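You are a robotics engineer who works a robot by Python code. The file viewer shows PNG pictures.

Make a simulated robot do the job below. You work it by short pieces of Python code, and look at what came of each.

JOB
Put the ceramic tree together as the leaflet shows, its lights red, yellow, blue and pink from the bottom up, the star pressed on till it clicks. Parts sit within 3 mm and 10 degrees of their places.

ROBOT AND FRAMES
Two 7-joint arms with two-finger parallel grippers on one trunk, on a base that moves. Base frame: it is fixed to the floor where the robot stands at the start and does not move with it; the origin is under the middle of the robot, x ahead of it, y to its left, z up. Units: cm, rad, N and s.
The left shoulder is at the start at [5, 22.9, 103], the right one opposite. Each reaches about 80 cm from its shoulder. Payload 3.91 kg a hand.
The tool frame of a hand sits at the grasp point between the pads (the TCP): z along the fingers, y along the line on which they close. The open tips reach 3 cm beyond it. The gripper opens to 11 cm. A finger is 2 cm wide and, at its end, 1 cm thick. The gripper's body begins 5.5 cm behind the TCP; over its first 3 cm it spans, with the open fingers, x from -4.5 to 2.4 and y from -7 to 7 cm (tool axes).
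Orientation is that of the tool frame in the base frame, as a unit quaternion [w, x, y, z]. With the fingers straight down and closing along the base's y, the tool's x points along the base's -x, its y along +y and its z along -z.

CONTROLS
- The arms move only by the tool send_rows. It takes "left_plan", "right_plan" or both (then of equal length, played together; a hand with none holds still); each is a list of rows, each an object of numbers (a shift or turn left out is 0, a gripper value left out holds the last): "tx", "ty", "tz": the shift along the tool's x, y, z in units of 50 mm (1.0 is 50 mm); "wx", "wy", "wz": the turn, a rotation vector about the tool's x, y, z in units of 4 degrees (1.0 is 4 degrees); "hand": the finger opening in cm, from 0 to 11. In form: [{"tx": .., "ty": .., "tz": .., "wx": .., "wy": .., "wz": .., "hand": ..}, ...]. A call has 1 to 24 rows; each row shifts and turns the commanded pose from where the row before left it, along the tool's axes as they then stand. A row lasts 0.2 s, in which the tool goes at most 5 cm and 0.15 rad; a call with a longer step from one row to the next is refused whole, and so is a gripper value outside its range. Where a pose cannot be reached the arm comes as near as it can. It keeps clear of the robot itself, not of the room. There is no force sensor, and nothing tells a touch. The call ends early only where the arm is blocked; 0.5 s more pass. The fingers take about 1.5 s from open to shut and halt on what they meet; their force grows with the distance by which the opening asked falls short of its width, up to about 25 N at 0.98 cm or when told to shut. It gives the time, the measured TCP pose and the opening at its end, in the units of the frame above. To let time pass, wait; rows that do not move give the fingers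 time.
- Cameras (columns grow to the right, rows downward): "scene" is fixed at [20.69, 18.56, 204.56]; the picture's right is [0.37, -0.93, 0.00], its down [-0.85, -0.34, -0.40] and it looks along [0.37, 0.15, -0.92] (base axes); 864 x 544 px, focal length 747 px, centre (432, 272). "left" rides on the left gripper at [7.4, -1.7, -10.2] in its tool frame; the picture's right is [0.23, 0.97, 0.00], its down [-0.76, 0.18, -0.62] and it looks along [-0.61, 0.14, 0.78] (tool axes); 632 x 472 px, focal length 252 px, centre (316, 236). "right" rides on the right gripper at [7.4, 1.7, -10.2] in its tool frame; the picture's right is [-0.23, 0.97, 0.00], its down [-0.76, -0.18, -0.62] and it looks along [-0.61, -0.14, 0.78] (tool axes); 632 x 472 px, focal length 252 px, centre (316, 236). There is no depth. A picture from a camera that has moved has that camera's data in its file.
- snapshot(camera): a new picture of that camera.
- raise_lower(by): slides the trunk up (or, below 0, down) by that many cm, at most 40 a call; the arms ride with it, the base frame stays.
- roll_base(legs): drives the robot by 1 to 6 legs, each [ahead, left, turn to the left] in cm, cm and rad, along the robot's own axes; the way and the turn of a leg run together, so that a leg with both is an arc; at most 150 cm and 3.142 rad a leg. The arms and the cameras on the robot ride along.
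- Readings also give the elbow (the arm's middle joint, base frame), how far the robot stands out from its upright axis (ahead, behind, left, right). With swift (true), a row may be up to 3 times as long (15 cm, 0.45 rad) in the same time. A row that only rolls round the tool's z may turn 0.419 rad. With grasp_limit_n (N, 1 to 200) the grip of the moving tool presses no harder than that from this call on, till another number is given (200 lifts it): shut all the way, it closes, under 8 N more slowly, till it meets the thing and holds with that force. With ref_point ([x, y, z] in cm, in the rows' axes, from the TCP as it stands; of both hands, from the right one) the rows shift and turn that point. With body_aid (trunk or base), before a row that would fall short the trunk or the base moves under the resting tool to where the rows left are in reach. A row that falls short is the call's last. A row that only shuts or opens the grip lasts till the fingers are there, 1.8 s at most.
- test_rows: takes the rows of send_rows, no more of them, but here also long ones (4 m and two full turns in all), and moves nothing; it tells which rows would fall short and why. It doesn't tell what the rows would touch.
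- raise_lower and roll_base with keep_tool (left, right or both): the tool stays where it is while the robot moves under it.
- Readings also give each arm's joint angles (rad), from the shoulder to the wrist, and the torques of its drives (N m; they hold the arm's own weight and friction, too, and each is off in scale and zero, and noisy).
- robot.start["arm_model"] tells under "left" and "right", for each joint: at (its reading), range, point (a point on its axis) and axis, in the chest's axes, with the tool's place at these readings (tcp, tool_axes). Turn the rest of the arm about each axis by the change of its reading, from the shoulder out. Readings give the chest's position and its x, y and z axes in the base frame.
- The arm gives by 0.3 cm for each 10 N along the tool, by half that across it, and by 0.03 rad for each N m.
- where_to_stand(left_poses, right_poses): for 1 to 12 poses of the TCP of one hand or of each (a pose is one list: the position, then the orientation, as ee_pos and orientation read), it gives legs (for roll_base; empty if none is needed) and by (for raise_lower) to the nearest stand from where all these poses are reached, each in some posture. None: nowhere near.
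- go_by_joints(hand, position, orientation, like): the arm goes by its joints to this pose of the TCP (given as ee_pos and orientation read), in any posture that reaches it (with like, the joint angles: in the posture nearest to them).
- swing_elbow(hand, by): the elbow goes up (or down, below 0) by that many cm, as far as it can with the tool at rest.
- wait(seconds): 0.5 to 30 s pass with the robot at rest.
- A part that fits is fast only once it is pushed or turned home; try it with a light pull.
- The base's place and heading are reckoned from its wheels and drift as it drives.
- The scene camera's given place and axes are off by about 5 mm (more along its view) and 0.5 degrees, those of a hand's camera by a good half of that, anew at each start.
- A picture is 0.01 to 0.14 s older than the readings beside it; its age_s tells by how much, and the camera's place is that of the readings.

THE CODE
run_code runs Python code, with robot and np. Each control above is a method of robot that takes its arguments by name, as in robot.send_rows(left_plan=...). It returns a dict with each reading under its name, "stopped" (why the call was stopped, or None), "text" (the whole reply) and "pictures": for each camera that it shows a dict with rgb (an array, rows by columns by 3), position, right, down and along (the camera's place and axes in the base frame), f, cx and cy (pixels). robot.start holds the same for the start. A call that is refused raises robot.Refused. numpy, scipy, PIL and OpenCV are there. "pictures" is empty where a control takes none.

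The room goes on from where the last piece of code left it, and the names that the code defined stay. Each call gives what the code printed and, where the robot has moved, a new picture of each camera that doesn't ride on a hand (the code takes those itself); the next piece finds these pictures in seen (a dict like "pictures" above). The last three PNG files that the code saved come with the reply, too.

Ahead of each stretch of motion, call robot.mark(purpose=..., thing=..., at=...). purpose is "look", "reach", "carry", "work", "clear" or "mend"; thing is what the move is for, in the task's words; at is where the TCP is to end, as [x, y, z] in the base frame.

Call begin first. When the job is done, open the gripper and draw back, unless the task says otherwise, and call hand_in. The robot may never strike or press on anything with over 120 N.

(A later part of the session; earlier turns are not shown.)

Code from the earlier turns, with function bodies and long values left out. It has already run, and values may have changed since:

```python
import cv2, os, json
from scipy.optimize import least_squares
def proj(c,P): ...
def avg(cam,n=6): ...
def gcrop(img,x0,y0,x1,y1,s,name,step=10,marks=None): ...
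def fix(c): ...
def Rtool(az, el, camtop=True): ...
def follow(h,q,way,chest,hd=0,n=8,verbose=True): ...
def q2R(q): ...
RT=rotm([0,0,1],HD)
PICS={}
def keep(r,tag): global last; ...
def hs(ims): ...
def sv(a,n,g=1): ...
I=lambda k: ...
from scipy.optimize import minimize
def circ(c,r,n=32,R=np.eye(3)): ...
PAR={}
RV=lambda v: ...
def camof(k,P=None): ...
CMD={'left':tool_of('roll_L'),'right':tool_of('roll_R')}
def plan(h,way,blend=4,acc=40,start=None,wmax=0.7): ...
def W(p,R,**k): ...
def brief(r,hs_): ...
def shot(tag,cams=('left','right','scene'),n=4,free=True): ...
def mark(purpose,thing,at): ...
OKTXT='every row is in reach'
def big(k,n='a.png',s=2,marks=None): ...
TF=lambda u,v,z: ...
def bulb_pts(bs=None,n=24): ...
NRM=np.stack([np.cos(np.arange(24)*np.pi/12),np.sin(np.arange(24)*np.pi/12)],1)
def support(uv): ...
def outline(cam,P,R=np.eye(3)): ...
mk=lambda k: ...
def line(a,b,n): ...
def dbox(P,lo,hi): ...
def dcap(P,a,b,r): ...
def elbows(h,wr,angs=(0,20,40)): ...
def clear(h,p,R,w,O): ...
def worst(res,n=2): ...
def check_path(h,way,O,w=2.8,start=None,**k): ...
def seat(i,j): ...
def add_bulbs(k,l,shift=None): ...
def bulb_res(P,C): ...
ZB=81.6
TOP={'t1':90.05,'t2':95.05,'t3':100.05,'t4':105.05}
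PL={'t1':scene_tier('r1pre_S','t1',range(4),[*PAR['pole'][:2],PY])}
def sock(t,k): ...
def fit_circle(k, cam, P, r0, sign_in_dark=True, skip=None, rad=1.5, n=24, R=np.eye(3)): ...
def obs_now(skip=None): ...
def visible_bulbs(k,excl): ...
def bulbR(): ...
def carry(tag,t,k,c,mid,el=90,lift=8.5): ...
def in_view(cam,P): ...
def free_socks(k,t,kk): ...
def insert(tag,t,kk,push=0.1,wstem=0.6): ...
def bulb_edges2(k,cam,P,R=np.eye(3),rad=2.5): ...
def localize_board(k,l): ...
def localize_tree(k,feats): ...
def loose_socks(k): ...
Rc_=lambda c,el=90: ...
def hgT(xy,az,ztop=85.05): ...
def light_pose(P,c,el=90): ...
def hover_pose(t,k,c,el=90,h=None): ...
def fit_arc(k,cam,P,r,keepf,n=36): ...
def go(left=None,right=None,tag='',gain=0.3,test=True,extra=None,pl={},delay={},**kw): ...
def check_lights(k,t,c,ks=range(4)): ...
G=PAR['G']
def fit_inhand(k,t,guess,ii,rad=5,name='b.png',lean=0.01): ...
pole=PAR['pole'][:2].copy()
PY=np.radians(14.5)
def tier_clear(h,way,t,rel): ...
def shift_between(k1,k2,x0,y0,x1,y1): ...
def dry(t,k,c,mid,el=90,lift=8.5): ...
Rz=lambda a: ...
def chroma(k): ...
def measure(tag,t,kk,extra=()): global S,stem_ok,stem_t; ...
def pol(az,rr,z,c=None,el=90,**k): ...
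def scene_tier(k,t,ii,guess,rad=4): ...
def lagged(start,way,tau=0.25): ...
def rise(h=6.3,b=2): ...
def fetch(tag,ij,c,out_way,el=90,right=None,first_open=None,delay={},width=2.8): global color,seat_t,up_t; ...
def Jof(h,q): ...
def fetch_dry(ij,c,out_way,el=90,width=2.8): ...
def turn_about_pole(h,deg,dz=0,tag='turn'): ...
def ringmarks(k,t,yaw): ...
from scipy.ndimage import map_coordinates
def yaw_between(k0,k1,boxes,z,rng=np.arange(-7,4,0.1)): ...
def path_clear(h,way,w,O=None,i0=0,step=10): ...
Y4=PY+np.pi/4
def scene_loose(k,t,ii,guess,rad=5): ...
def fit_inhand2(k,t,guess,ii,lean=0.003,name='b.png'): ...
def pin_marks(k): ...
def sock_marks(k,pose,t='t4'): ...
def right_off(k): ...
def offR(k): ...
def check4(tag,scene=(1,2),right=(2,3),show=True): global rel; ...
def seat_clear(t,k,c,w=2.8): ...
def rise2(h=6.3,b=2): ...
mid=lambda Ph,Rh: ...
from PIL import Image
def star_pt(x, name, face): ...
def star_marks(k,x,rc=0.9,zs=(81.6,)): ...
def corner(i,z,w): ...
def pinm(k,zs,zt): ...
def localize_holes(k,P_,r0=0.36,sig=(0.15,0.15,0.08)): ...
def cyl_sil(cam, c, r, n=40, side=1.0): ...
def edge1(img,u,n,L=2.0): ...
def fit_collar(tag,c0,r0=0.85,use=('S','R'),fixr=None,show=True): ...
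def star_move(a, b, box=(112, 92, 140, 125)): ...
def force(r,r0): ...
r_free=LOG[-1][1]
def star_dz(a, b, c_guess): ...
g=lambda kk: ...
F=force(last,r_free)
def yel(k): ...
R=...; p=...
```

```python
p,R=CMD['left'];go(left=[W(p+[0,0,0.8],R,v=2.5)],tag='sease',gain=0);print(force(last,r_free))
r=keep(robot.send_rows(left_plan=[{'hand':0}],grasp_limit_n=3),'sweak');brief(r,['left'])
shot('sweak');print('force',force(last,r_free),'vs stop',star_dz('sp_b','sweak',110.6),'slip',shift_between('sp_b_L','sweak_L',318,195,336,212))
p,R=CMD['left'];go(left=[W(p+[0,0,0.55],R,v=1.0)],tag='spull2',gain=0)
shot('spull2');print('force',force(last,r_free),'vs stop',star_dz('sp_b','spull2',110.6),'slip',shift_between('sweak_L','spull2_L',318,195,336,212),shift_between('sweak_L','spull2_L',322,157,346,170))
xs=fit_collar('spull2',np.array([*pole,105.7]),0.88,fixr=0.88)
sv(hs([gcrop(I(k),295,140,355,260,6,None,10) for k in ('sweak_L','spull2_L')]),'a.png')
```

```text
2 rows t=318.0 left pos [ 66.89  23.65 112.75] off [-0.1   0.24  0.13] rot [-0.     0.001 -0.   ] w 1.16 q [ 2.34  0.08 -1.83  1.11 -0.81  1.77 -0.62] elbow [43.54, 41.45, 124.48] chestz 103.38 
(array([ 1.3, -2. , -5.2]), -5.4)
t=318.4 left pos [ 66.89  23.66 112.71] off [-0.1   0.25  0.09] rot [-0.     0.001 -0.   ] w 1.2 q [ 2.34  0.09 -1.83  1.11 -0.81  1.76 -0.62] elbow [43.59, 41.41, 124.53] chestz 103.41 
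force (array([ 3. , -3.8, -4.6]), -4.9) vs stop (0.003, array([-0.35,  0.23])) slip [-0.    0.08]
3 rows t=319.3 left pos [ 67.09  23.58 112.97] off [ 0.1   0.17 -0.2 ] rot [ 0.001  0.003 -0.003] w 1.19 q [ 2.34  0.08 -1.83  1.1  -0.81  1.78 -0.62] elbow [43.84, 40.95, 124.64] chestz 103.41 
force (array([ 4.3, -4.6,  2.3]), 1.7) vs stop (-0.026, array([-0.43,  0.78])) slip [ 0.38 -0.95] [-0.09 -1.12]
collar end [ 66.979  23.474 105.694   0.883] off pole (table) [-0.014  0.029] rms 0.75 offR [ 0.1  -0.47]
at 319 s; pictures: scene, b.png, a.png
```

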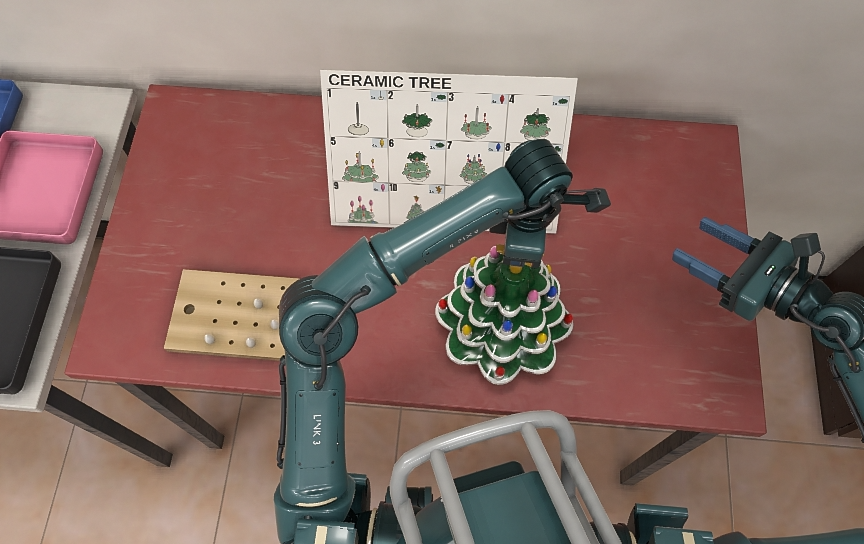

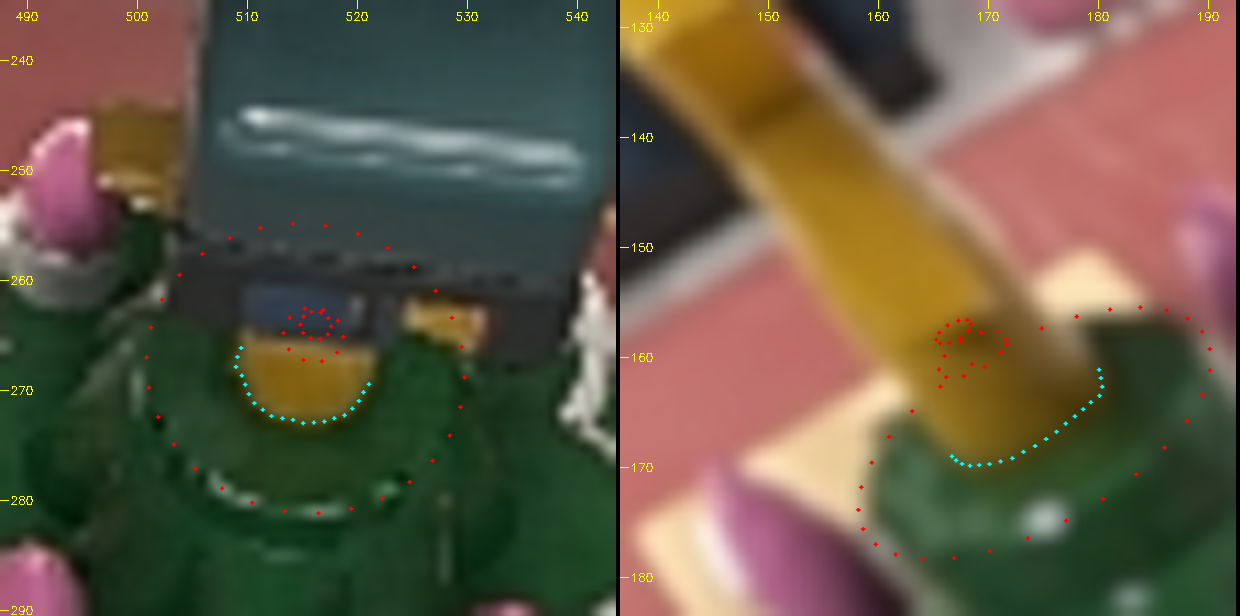

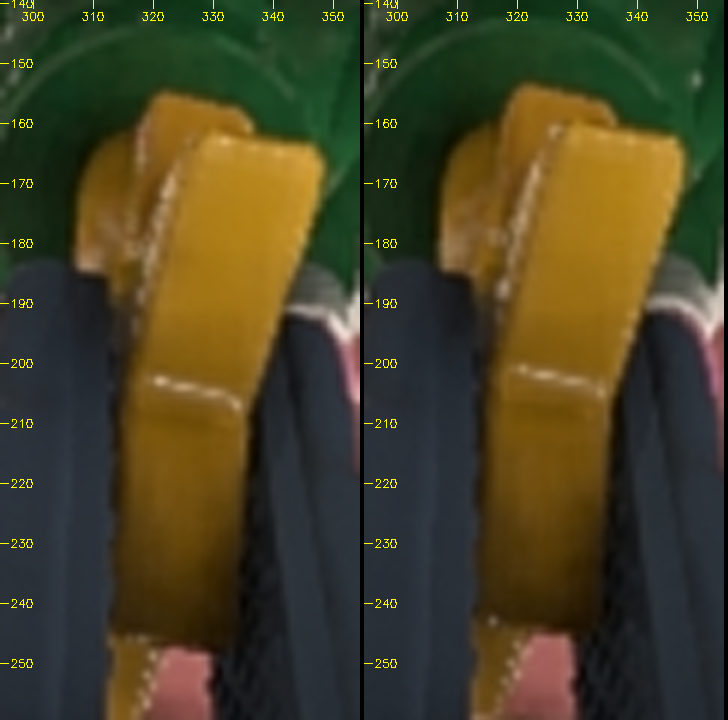

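```python
for tg in ('spin','spress','spress2','spull','stouch','sp_a','sp_b','sweak','spull2'):
    k=tg+'_S';st=PICS[k]['state']
    print(tg.ljust(8),'star arm',shift_between('sp_b_S',k,495,242,502,249),'collar',shift_between('sp_b_S',k,507,269,523,276),'hand',shift_between('sp_b_S',k,507,243,541,254),'hub',shift_between('sp_b_S',k,504,277,526,286),'tool yaw',np.degrees(np.arctan2(*q2R(st['left_orientation'])[1::-1,0])).round(2),st['left_width'],st['left_joint torques'][4:])
sv(hs([gcrop(I(tg+'_S'),490,236,540,286,9,None,10) for tg in ('sp_b','sweak','spull2')]),'a.png')
```

```text
spin     star arm [ 0.02 -0.01] collar [ 0.44 -0.13] hand [ 3.5  -2.97] hub [ 0.04 -0.01] tool yaw -75.3 1.15 [-0.02, 0.01, 0.03]
spress   star arm [0.02 0.01] collar [0.01 0.01] hand [ 0.05 -0.96] hub [ 0.01 -0.01] tool yaw -75.46 1.15 [0.15, 0.28, 0.05]
spress2  star arm [ 0.02 -0.06] collar [ 0.01 -0.  ] hand [ 1.43 -0.18] hub [0.02 0.01] tool yaw -75.62 1.14 [0.44, 0.6, 0.08]
spull    star arm [ 0.01 -0.19] collar [ 0.   -0.01] hand [ 2.84 -0.57] hub [0.   0.01] tool yaw -75.46 1.16 [0.26, 0.2, -0.07]
stouch   star arm [-0.01  0.01] collar [ 0.03 -0.17] hand [ 8.03 -0.1 ] hub [0.02 0.01] tool yaw -75.46 1.16 [-0.12, 0.24, 0.01]
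sp_a     star arm [ 0.16 -0.09] collar [ 0.01 -0.01] hand [ 0.01 -0.23] hub [0.01 0.  ] tool yaw -75.37 1.16 [-0.1, -0.08, 0.05]
sp_b     star arm [0.01 0.  ] collar [0. 0.] hand [0. 0.] hub [0. 0.] tool yaw -75.46 1.16 [0.29, 0.29, 0.08]
sweak    star arm [0.01 0.01] collar [0.01 0.01] hand [ 0.04 -0.  ] hub [0.01 0.  ] tool yaw -75.46 1.2 [-0.06, -0.02, -0.01]
spull2   star arm [ 0.02 -0.05] collar [0.01 0.01] hand [ 6.33 -0.41] hub [0.01 0.  ] tool yaw -75.62 1.19 [-0.13, -0.06, -0.03]
at 319 s; pictures: a.png
```

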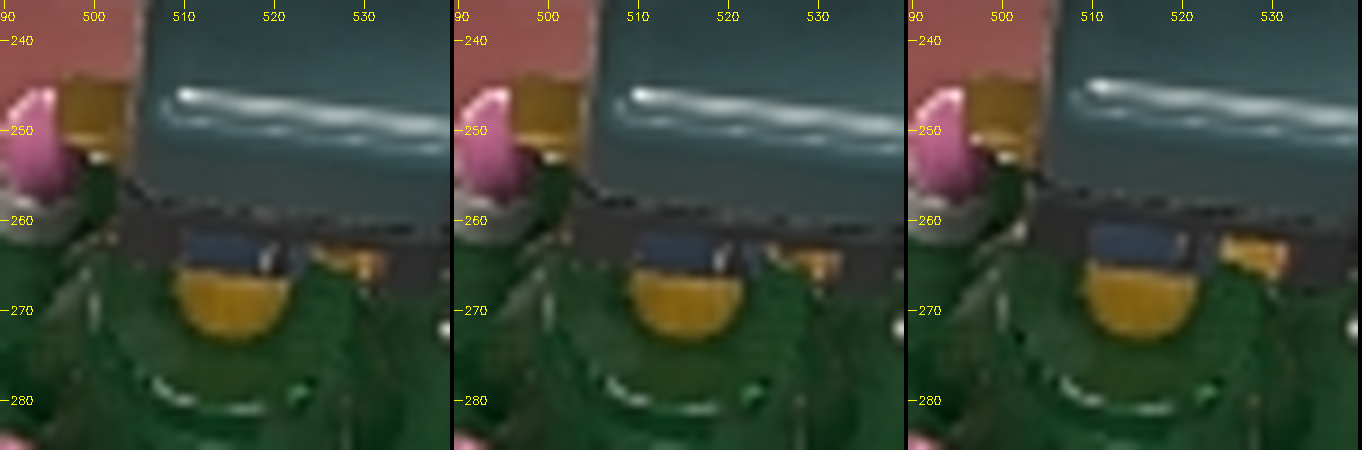

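```python
from scipy.ndimage import spline_filter
def shift2(k1,k2,x0,y0,x1,y1,rng=4):
    A=I(k1)[y0:y1,x0:x1].astype(np.float64);B=I(k2)[y0-12:y1+12,x0-12:x1+12].astype(np.float64);Bs=[spline_filter(B[:,:,c],3) for c in range(3)]
    X,Y=np.meshgrid(np.arange(x1-x0)+12.,np.arange(y1-y0)+12.)
    def cost(d):
        b=np.stack([map_coordinates(Bs[c],[Y+d[1],X+d[0]],order=3,prefilter=False) for c in range(3)],-1);a=A-A.mean((0,1));b=b-b.mean((0,1));return 1-(a*b).sum()/np.sqrt((a*a).sum()*(b*b).sum())
    g=np.arange(-rng,rng+.01,0.5);d=min(((u,v) for u in g for v in g),key=cost)
    o=minimize(cost,d,method='Nelder-Mead',options=dict(initial_simplex=np.array(d)+np.array([[0,0],[.3,0],[0,.3]]),xatol=0.005,fatol=1e-7));return o.x.round(2)
def shift_between(k1,k2,x0,y0,x1,y1): return shift2(k1,k2,x0,y0,x1,y1)
print('tag: scene star arm top, collar end, hand | right cam: star arm, star leg, collar end, minus pink bulb | in-hand')
for tg in ('spin','spress','spress2','spull','stouch','sp_a','sp_b','sweak','spull2'):
    k=tg+'_S';r_=tg+'_R';ref=shift2('sp_b_R',r_,186,142,204,166)*0.5+shift2('sp_b_R',r_,143,169,162,190)*0.5
    print(tg.ljust(8),shift2('sp_b_S',k,497,241,503,248),shift2('sp_b_S',k,507,269,523,276),shift2('sp_b_S',k,506,243,541,254),'|',(shift2('sp_b_R',r_,132,115,148,136,7)-ref).round(2),(shift2('sp_b_R',r_,158,150,172,163,7)-ref).round(2),(shift2('sp_b_R',r_,164,162,182,172,7)-ref).round(2),'|',shift2('sp_b_L',tg+'_L',316,150,350,170))
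```

```text
tag: scene star arm top, collar end, hand | right cam: star arm, star leg, collar end, minus pink bulb | in-hand
spin     [-0.16 -1.81] [ 0.35 -1.38] [ 2.12 -3.07] | [-4.04 -4.74] [-3.32 -4.06] [-1.38 -1.68] | [-0.42 -1.43]
spress   [0.65 0.17] [ 0.03 -0.  ] [ 0.04 -0.97] | [-0.3   0.04] [-0.1   0.05] [0.09 0.08] | [-0.41 -1.34]
spress2  [0.29 0.03] [ 0.03 -0.01] [-0.21 -0.55] | [-0.15 -0.1 ] [-0.08 -0.07] [-0.12 -0.17] | [-0.49 -0.2 ]
spull    [ 1.91 -0.58] [ 0.29 -0.38] [ 0.64 -0.87] | [-3.16 -2.24] [-2.47 -2.1 ] [-1.44 -0.89] | [-0.18 -0.08]
stouch   [ 0.57 -0.6 ] [ 0.16 -0.29] [ 0.94 -0.93] | [-1.26 -1.  ] [-0.55 -0.76] [-0.41 -0.48] | [-0.11 -0.02]
sp_a     [0.69 0.06] [ 0.03 -0.03] [ 0.47 -0.35] | [-0.28  0.18] [-0.1  -0.12] [-0.03 -0.05] | [-0.09 -0.02]
sp_b     [0. 0.] [0. 0.] [0. 0.] | [0. 0.] [0. 0.] [0. 0.] | [0. 0.]
sweak    [-0.11  0.06] [ 0.02 -0.  ] [ 0.14 -0.03] | [-0.09  0.35] [-0.01 -0.  ] [ 0.   -0.02] | [-0.01  0.21]
spull2   [0.54 0.04] [-0.   -0.01] [ 0.55 -1.  ] | [-0.49  0.19] [-0.02 -0.05] [-0.28 -0.24] | [-0.24 -1.2 ]
at 319 s; pictures: none, as the robot has not moved
```

```python
p,R=CMD['left'];go(left=[W(p+[0,0,0.7],R,v=1.2)],tag='spull3',gain=0)
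shot('spull3');print('force',force(last,r_free))
def star_state(tg):
    k=tg+'_S';r_=tg+'_R';ref=shift2('sp_b_R',r_,186,142,204,166)*0.5+shift2('sp_b_R',r_,143,169,162,190)*0.5
    print(tg.ljust(8),'scene collar',shift2('sp_b_S',k,507,269,523,276),'hub',shift2('sp_b_S',k,504,277,526,286),'| right cam leg',(shift2('sp_b_R',r_,158,150,172,163,7)-ref).round(2),'collar',(shift2('sp_b_R',r_,164,162,182,172,7)-ref).round(2))
star_state('spull3');print('in hand',shift2('sp_b_L','spull3_L',316,150,350,170,9))
sv(hs([gcrop(I(tg+'_R'),115,95,205,185,6,None,10) for tg in ('sp_b','spull3')]),'a.png')
```

```text
4 rows t=320.5 left pos [ 66.9   23.57 113.73] off [-0.09  0.16 -0.14] rot [ 0.001  0.003 -0.003] w 1.2 q [ 2.35  0.07 -1.83  1.07 -0.81  1.8  -0.63] elbow [43.49, 40.72, 124.9] chestz 103.41 
force (array([ 2.7, -2.5,  2.6]), 2.3)
spull3   scene collar [ 0.   -0.04] hub [0.01 0.01] | right cam leg [ 0.06 -0.04] collar [-0.23 -0.2 ]
in hand [-1.16 -6.57]
at 320 s; pictures: scene, a.png
```

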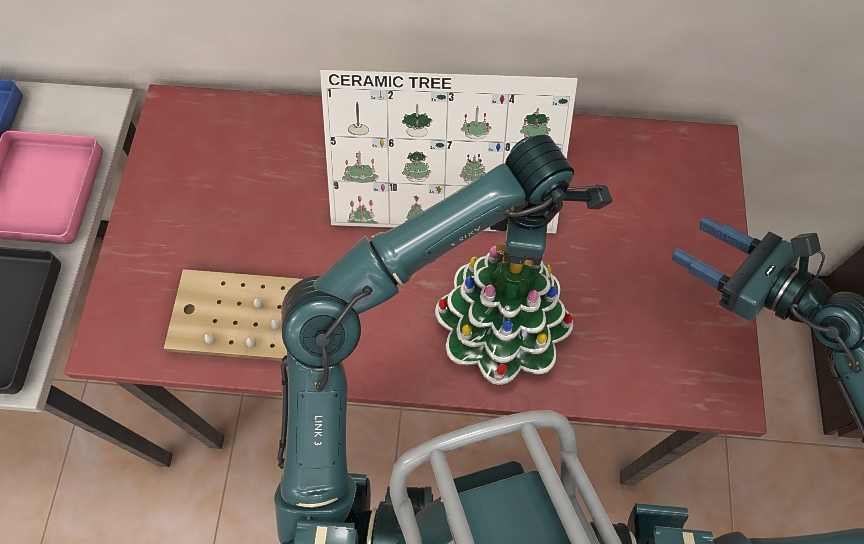

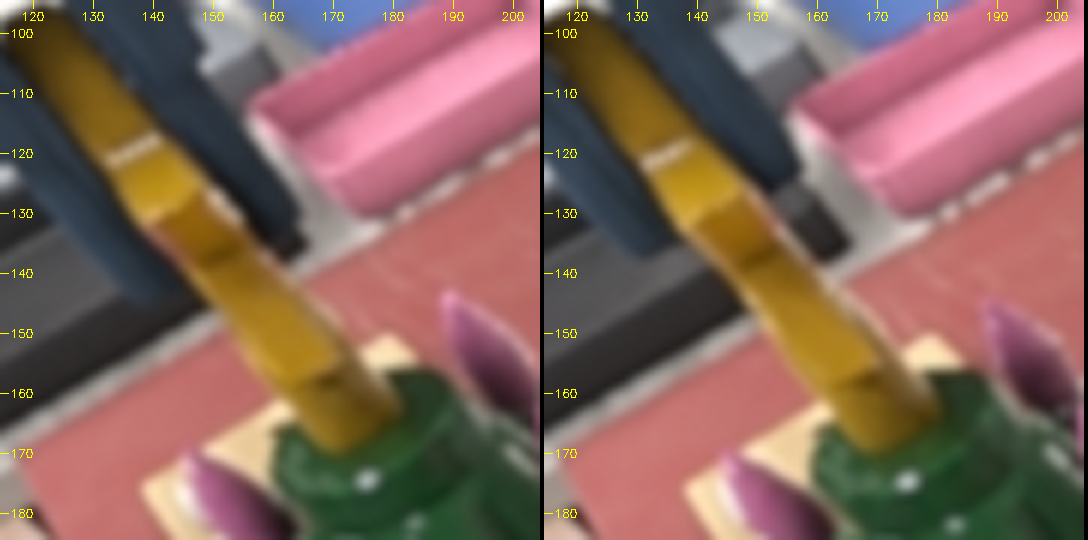

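```python
p,R=CMD['left'];Pend=TF(66,32,112)
way=[W(p+[0,0,2.0],R,v=8,b=0),W(p+[0,0,4.6],R,v=14,b=1.3),W(TF(70.7,12,118),R,b=5),W(Pend,R)]
rows=plan('left',way)[0];t=robot.test_rows(left_plan=rows)['text'];print(len(rows),t);assert t.startswith(OKTXT)
mark('clear','star',Pend);keep(robot.send_rows(left_plan=[{'hand':4.5}],grasp_limit_n=200),'open');print(last['left_width'])
go(left=way,tag='end')
shot('end');star_state('end')
yaws={'t1':PL['t1'][2],'t2':PL['t2'][2],'t3':PY,'t4':Y4};print({t:round(np.degrees(y),1) for t,y in yaws.items()})
nom={'t1':PY,'t2':Y4,'t3':PY,'t4':Y4}
sv(hs([gcrop(I('end_S'),430,225,590,392,4.6,None,20,sum([ringmarks('end_S',t,nom[t]) for t in nom],[])),gcrop(I('end_S'),430,225,590,392,4.6,None,20)]),'a.png')
sv(hs([gcrop(I('end_R'),100,80,320,300,3.4,None,20,[(u+offR('end_R')[0],v+offR('end_R')[1],c) for u,v,c in sum([ringmarks('end_R',t,nom[t]) for t in nom],[])]),gcrop(I('end_R'),100,80,320,300,3.4,None,20)]),'b.png')
```

```text
11 every row is in reach
4.46
11 rows t=323.9 left pos [ 53.61  50.   112.02] off [-0.09  0.03  0.02] rot [ 0.001  0.003 -0.003] w 4.46 q [ 2.5   0.91 -1.94  1.63 -0.99  1.93 -0.89] elbow [27.52, 59.77, 119.61] chestz 103.26 
end      scene collar [-0.2  -0.13] hub [-0.4  -0.15] | right cam leg [-0.24 -0.46] collar [-0.56 -0.6 ]
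{'t1': np.float64(14.6), 't2': np.float64(59.5), 't3': np.float64(14.5), 't4': np.float64(59.5)}
at 324 s; pictures: scene, a.png, b.png
```

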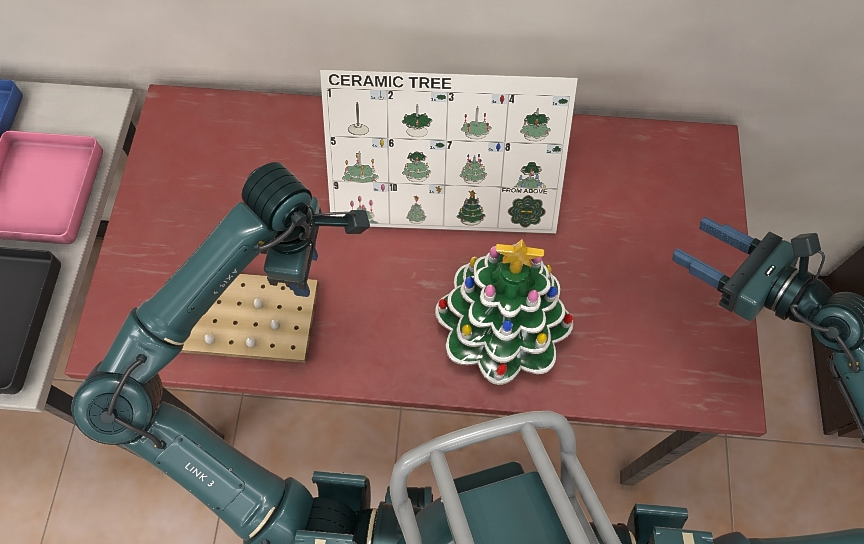

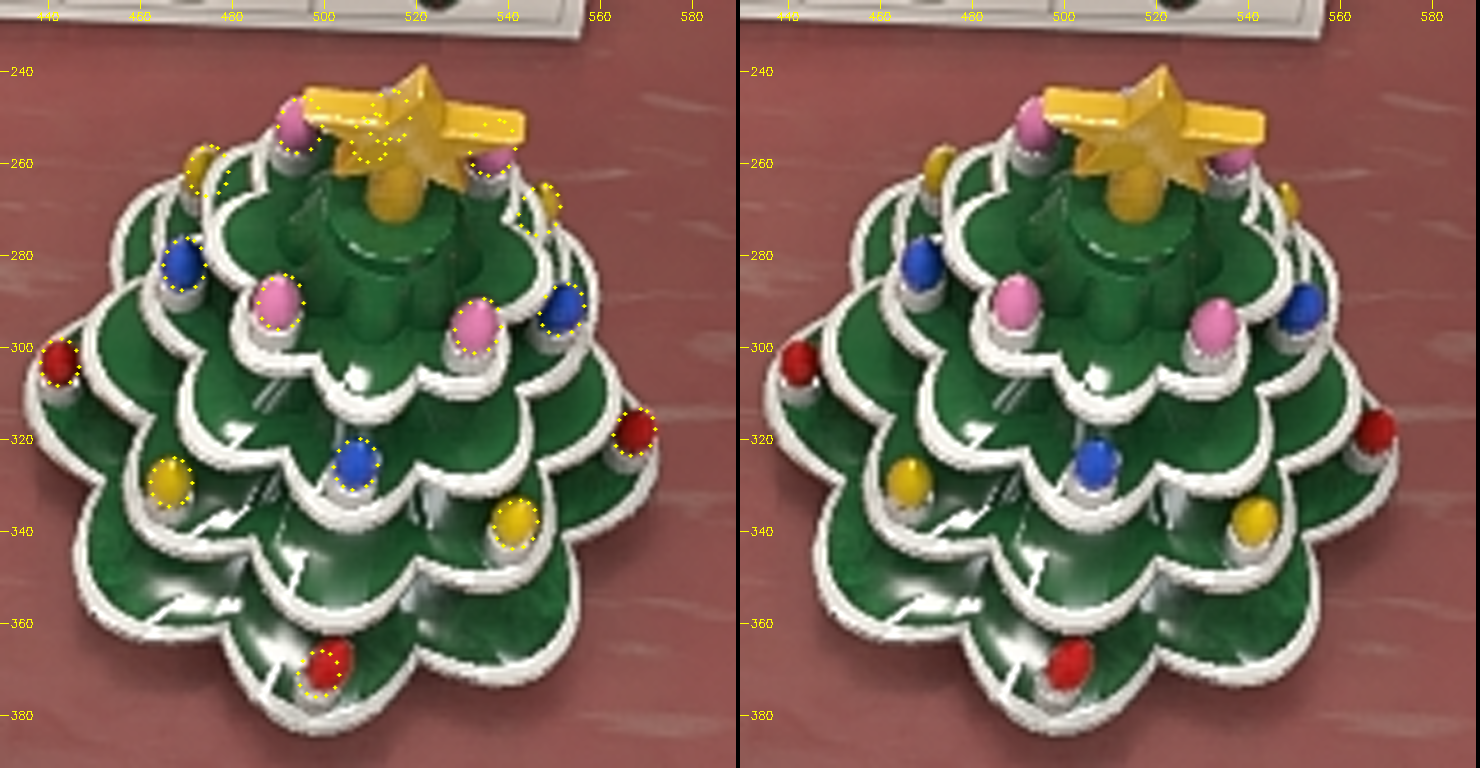

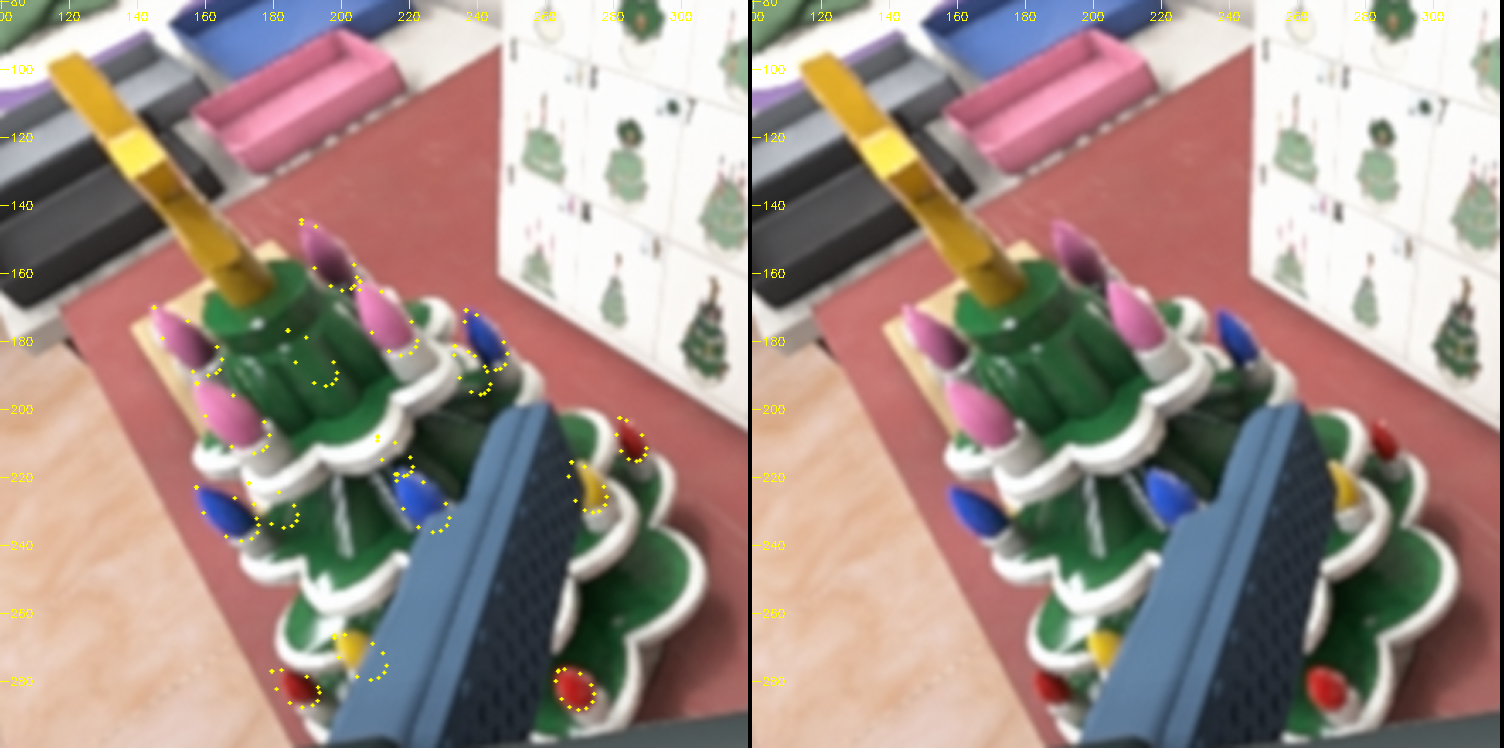

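```python
tags=['spre','sover','spin','spress','spress2','spull','sup','stouch','sp_a','sp_b','sweak','spull2','spull3','end']
ims=[]
for tg in tags:
    im=cv2.resize(I(tg+'_S')[357:385,487:515],(210,210),interpolation=cv2.INTER_CUBIC).copy();cv2.putText(im,tg,(4,14),0,0.5,(255,255,0),1);ims.append(im)
ims2=[]
for tg in tags:
    im=cv2.resize(I(tg+'_R')[268:300,172:204],(210,210),interpolation=cv2.INTER_CUBIC).copy();cv2.putText(im,tg,(4,14),0,0.5,(255,255,0),1);ims2.append(im)
Image.fromarray(np.vstack([np.hstack(ims[:7]),np.hstack(ims[7:]),np.hstack(ims2[:7]),np.hstack(ims2[7:])]).astype(np.uint8)).save('a.png')
p12=fix(avg('scene',12))['rgb'];q12=fix(avg('right',12))['rgb']
sv(hs([gcrop(p12,485,355,517,387,20,None,5,ringmarks('end_S','t1',PY)),gcrop(q12,170,266,206,302,17.7,None,5,[(u+offR('end_R')[0],v+offR('end_R')[1],c) for u,v,c in ringmarks('end_R','t1',PY)])]),'b.png')
```

```text
at 324 s; pictures: a.png, b.png
```

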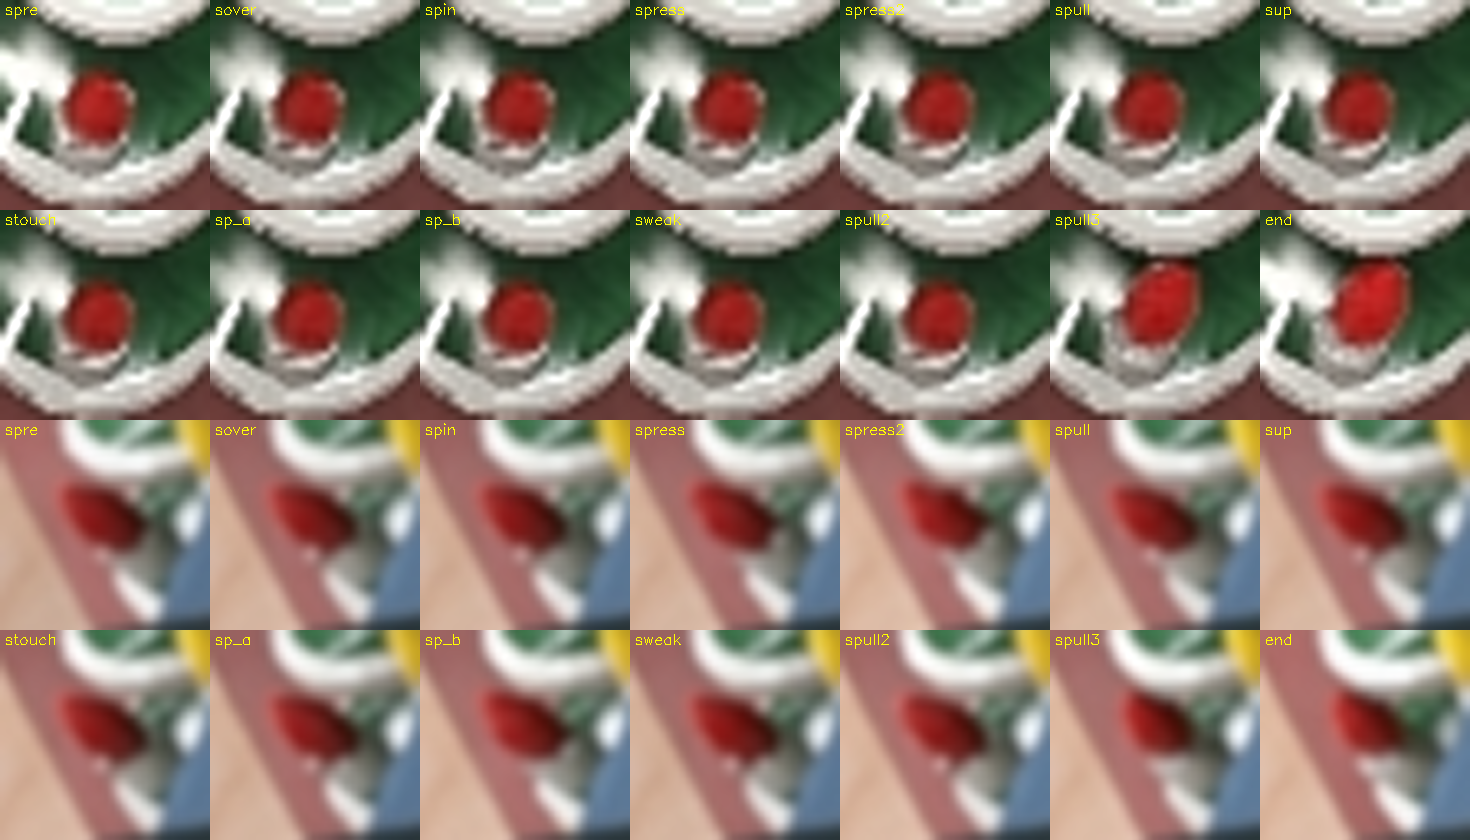

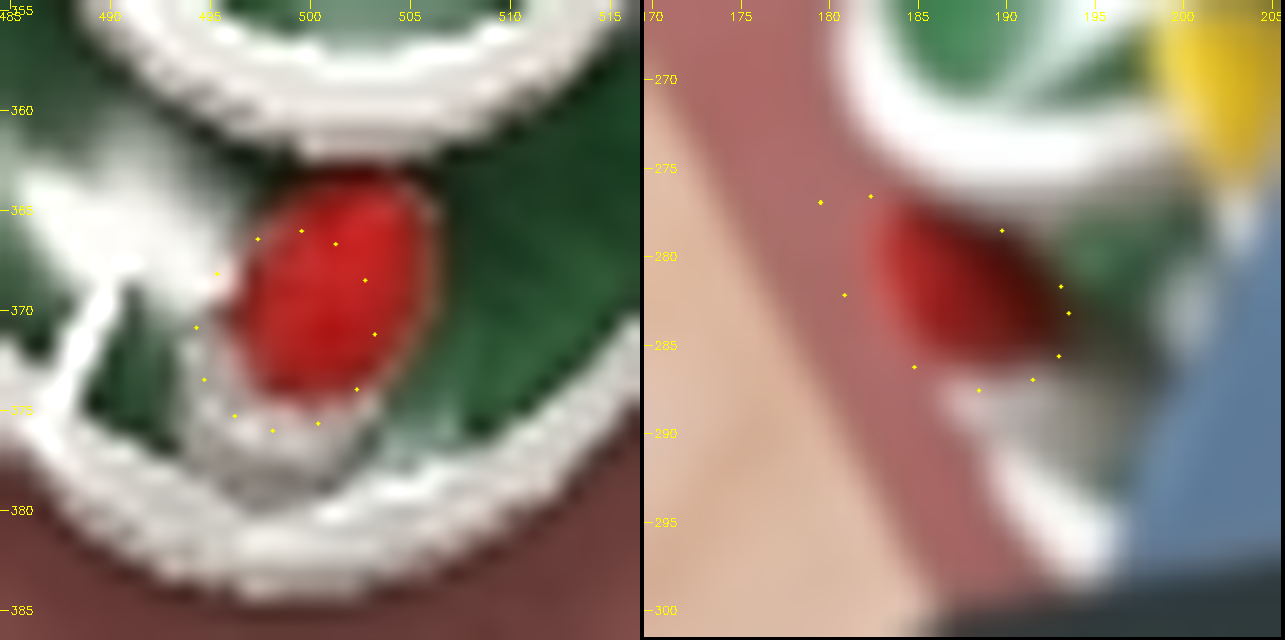

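```python
print(G,ZB,[PAR[t][3] for t in ('t1','t2','t3','t4')],RT.T@sock('t1',2))
for t in ('t1','t2','t3','t4'):
    for j in range(4):
        out=[]
        for s in 'SR':
            c=proj(camof('end_'+s),sock(t,j)+[0,0,1.5])[0].astype(int);r=6 if s=='S' else 8
            d=shift2('spre_'+s,'end_'+s,c[0]-r,c[1]-r,c[0]+r,c[1]+r,3)
            if s=='R': d=d-shift2('spre_R','end_R',280,240,310,270,3)
            out.append(d.round(1))
        print(t,j,out)
```

```text
[45.371 69.097 82.196  0.3    3.601  3.595] 81.6 [np.float64(10.443196820279706), np.float64(8.35079630595497), np.float64(6.3429275593654975), np.float64(4.437299167801919)] [60.399  3.191 87.255]
t1 0 [array([0.3, 2.6]), array([-0.1,  0.1])]
t1 1 [array([ 0. , -0.1]), array([0.1, 0.2])]
t1 2 [array([ 0.3, -0.4]), array([ 0.4, -0.5])]
t1 3 [array([-0.,  0.]), array([-0.1,  0. ])]
t2 0 [array([0. , 0.1]), array([0.1, 0.1])]
t2 1 [array([0.1, 0.1]), array([0. , 0.1])]
t2 2 [array([-0. ,  0.1]), array([-0.,  0.])]
t2 3 [array([-0.1,  0. ]), array([0.1, 0. ])]
t3 0 [array([-5.6,  3.5]), array([-0. ,  0.1])]
t3 1 [array([-0. ,  0.1]), array([-0.1, -0.1])]
t3 2 [array([0. , 0.1]), array([-0.1, -0.1])]
t3 3 [array([-0.1,  0.2]), array([-0.2,  0.2])]
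t4 0 [array([-0.2,  0. ]), array([-0.6, -0.5])]
t4 1 [array([-0.1,  0.1]), array([-0.1,  0.4])]
t4 2 [array([ 0.1, -0. ]), array([0.2, 0.1])]
t4 3 [array([ 2.4, -2.5]), array([0.4, 0.2])]
at 324 s; pictures: none, as the robot has not moved
```

```python
def red_contour(k,c,r=11,frac=0.5):
    a=I(k)[c[1]-r:c[1]+r,c[0]-r:c[0]+r].astype(np.float32);a=cv2.resize(a,None,fx=8,fy=8,interpolation=cv2.INTER_CUBIC).clip(1,255)
    v=a[:,:,0]/a.sum(2);th=0.56 if k[-1]=='S' else 0.53;n,lab=cv2.connectedComponents((v>th).astype(np.uint8));l=np.bincount(lab[lab>0]).argmax()
    ys,xs=np.nonzero(lab==l);return np.stack([(xs+.5)/8-.5+c[0]-r,(ys+.5)/8-.5+c[1]-r],1)
S2=sock('t1',2);hc=G[2]-ZB;ob=[]
for s in 'SR':
    cam=camof('end_'+s);c=proj(cam,S2+[0,0,1.4])[0].astype(int);s0=support(red_contour('spre_'+s,c));s1=support(red_contour('end_'+s,c))
    if s=='R': s1=s1-NRM@shift2('spre_R','end_R',280,240,310,270,3)
    ob.append((cam,s1-s0,support(proj(cam,S2+[0,0,hc]+bulb_pts()))))
def bpose(x):
    Rb_=RV(RT@np.array([x[3],x[4],0]));return S2+RT@x[:3]+Rb_@np.array([0,0,hc]),Rb_
f=lambda x:np.concatenate([(support(proj(cam,bpose(x)[0]+bulb_pts()@bpose(x)[1].T))-sn-ds)/0.4 for cam,ds,sn in ob]+[x[:2]/0.15])
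o=least_squares(f,np.zeros(5),loss='soft_l1');xb=o.x;print('base offset (table)',xb[:3],'lean deg',np.degrees(np.linalg.norm(xb[3:])),'toward',(RT.T@bpose(xb)[1][:,2]).round(2),'rms',np.sqrt(np.mean(o.fun**2)))
Pb,Rb_=bpose(xb)
sv(hs([gcrop(I('end_S'),485,355,517,387,18,None,5,[(*u,(255,255,0)) for u in outline(camof('end_S'),Pb,Rb_)]),gcrop(I('end_R'),170,266,206,302,16,None,5,[(*(u+offR('end_R')),(255,255,0)) for u in outline(camof('end_R'),Pb,Rb_)])]),'b.png')
```

```text
base offset (table) [ 0.063 -0.054  0.364] lean deg 14.614717620495794 toward [ 0.19 -0.17  0.97] rms 1.3603930580783357
at 324 s; pictures: b.png
```

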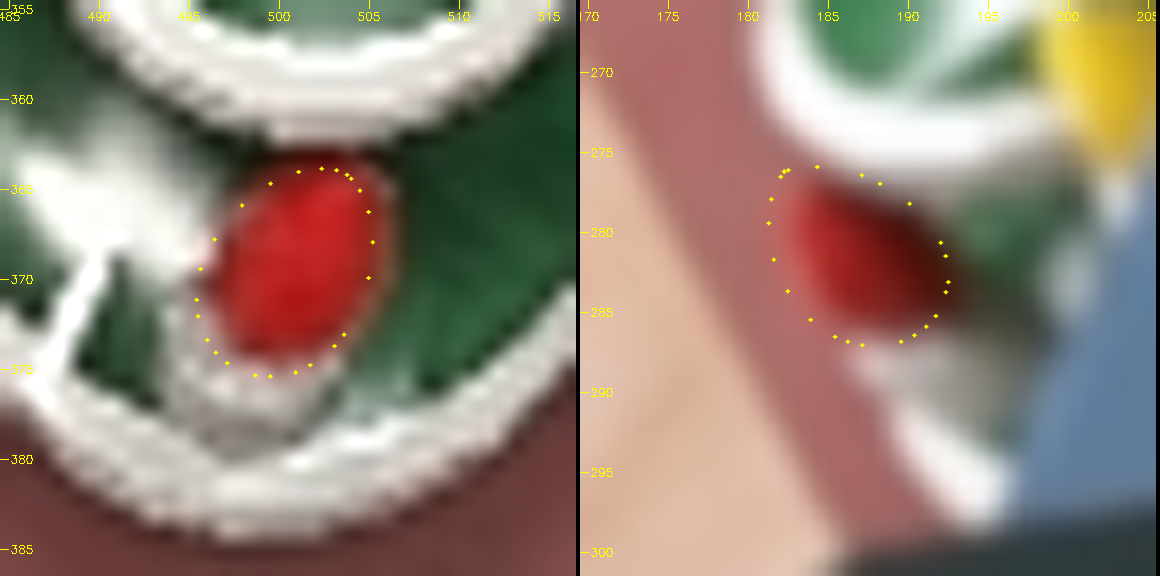

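```python
AZN=np.degrees(PY)-180;er=np.array([np.cos(PY+np.pi),np.sin(PY+np.pi),0]);et=np.cross([0,0,1],er)
def obs_fine():
    O=obs_now(skip=('t1',2));O['star']=(np.vstack([line(np.array([*pole,111.7])-3.3*et,np.array([*pole,111.7])+3.3*et,8),line([*pole,105.5],[*pole,114],10)]),0.7)
    for t in ('t1','t2','t3','t4'):
        r=PAR[t][3];O[t+'rim']=(np.vstack([circ([*pole,TOP[t]-z],r+1.35,160) for z in (5.0,4.5,4.0)]),0.02)
    return O
O=obs_fine()
for lean in (20,25,30):
    Rn=Rtool(AZN,90+lean);Pc=Pb-et*((Pb-S2)@et);Pn=Pc-Rn@np.array([-0.1,0,2.6]);Ppn=Pn-2.8*Rn[:,2]+0.3*er
    print('lean',lean,'grip',(RT.T@Pn).round(1),sorted([(v[0],n,v[1]) for n,v in clear('left',Pn,Rn,2.4,O).items()])[:4])
    wayn=[W(TF(57,15,103),Rtool(AZN+35,90+lean*0.7),b=7,hand=2.6),W(Ppn-3*Rn[:,2]+0.5*er,Rn,b=2.5),W(Ppn,Rn,v=10)]
    path_clear('left',wayn,lambda s:4.5 if s==0 else 2.6,O)
    rows=plan('left',wayn+[W(Pn,Rn,v=6)])[0];print(len(rows),robot.test_rows(left_plan=rows[:24])['text'])
    q=follow('left',last['left_joint angles'],[('a',w['p'],w['R']) for w in wayn]+[('g',Pn,Rn)],np.array(last['chest position']),0.2958,verbose=False);print(q.round(2),'camera at',(RT.T@(Pn+Rn@[8.2,-2,-11.2])).round(1))
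print(RT.T@np.array(last['chest position']))
```

```text
lean 20 grip [59.6  3.2 90.6] [(0.5, 't2rim', 'finger'), (0.7, 't2', 'finger'), (1.4, 't1rim', 'finger'), (1.6, 't1', 'finger')]
clearance [(1.0, 't2rim', 'finger', 599), (1.2, 't2', 'finger', 599), (3.2, 'lights', 'body', 599), (4.1, 't1rim', 'finger', 599), (4.2, 't3rim', 'finger', 599), (4.4, 't1', 'finger', 599)]
18 every row is in reach
[ 2.03  0.26 -1.75  2.18 -1.58  1.37 -1.27] camera at [48.   1.7 98.3]
lean 25 grip [59.4  3.2 90.5] [(0.6, 't2rim', 'finger'), (0.9, 't2', 'finger'), (1.4, 't1rim', 'finger'), (1.5, 't1', 'finger')]
clearance [(1.2, 't2rim', 'finger', 599), (1.4, 't2', 'finger', 599), (4.0, 't1rim', 'finger', 599), (4.2, 'lights', 'body', 599), (4.3, 't1', 'finger', 599), (4.6, 't3rim', 'finger', 490)]
18 every row is in reach
[ 2.05  0.24 -1.77  2.23 -1.66  1.37 -1.18] camera at [47.1  1.8 97.2]
lean 30 grip [59.2  3.2 90.4] [(0.7, 't2rim', 'finger'), (1.1, 't2', 'finger'), (1.3, 't1rim', 'finger'), (1.5, 't1', 'finger')]
clearance [(1.4, 't2rim', 'finger', 599), (1.6, 't2', 'finger', 599), (3.8, 't1rim', 'finger', 599), (4.1, 't1', 'finger', 599), (4.9, 't3rim', 'finger', 480), (5.1, 't3', 'finger', 480)]
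19 every row is in reach
[ 2.08  0.21 -1.8   2.28 -1.74  1.39 -1.09] camera at [46.4  1.8 96. ]
[ 26.179   3.016 103.26 ]
at 324 s; pictures: scene
```

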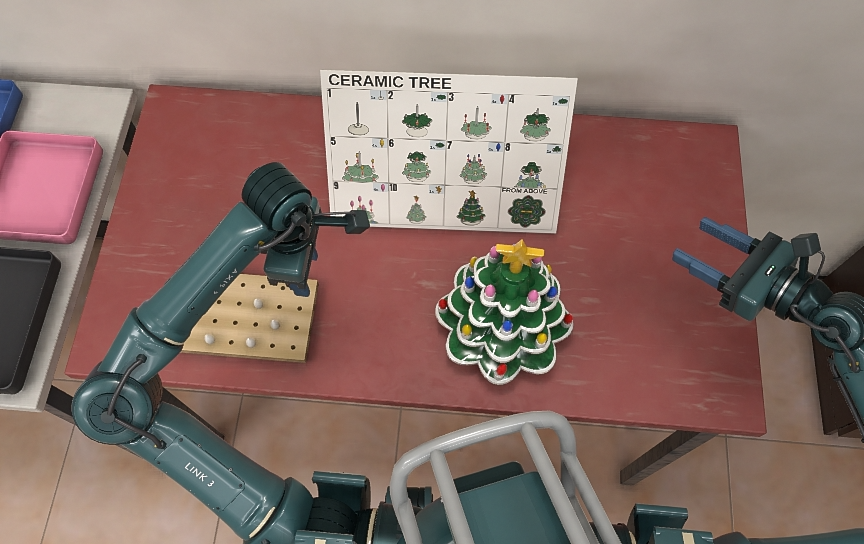

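```python
lean=25;Rn=Rtool(AZN,90+lean);Pn=Pc-Rn@np.array([-0.1,0,2.6]);Ppn=Pn-2.8*Rn[:,2]+0.6*er
wayn=[W(TF(56.3,15,102.5),Rtool(AZN+32,90+lean*0.75),b=7,hand=2.6),W(Ppn-2.6*Rn[:,2]+0.8*er,Rn,b=2.5),W(Ppn,Rn,v=9)]
path_clear('left',wayn,lambda s:4.5 if s==0 else 2.6,O)
mark('mend','red light',Pn);go(left=wayn,tag='mpre',gain=0.2)
shot('mpre')
k='mpre_L';cam=camof(k)
m=[(*u,(255,255,0)) for u in outline(cam,Pb,Rb_)]+[(*u,(0,255,255)) for u in proj(cam,circ(S2,0.8,16))]
c=proj(cam,S2+[0,0,1])[0].astype(int)
sv(hs([gcrop(I(k),c[0]-40,c[1]-40,c[0]+40,c[1]+50,8,None,10,m),gcrop(I(k),c[0]-40,c[1]-40,c[0]+40,c[1]+50,8,None,10)]),'b.png')
big(k,'a.png',2,ringmarks(k,'t2',Y4)+ringmarks(k,'t1',PY))
```

```text
clearance [(1.5, 't2rim', 'finger', 599), (1.7, 't2', 'finger', 599), (4.0, 't1rim', 'finger', 599), (4.4, 't1', 'finger', 599), (4.5, 'lights', 'body', 599), (4.9, 't3rim', 'finger', 599)]
16 rows t=327.6 left pos [54.07 20.19 93.03] off [-0.03  0.1  -0.02] rot [0.003 0.004 0.   ] w 2.6 q [ 2.24  0.22 -1.8   2.26 -1.51  1.28 -1.18] elbow [44.17, 45.83, 122.08] chestz 103.48
at 328 s; pictures: scene, b.png, a.png
```

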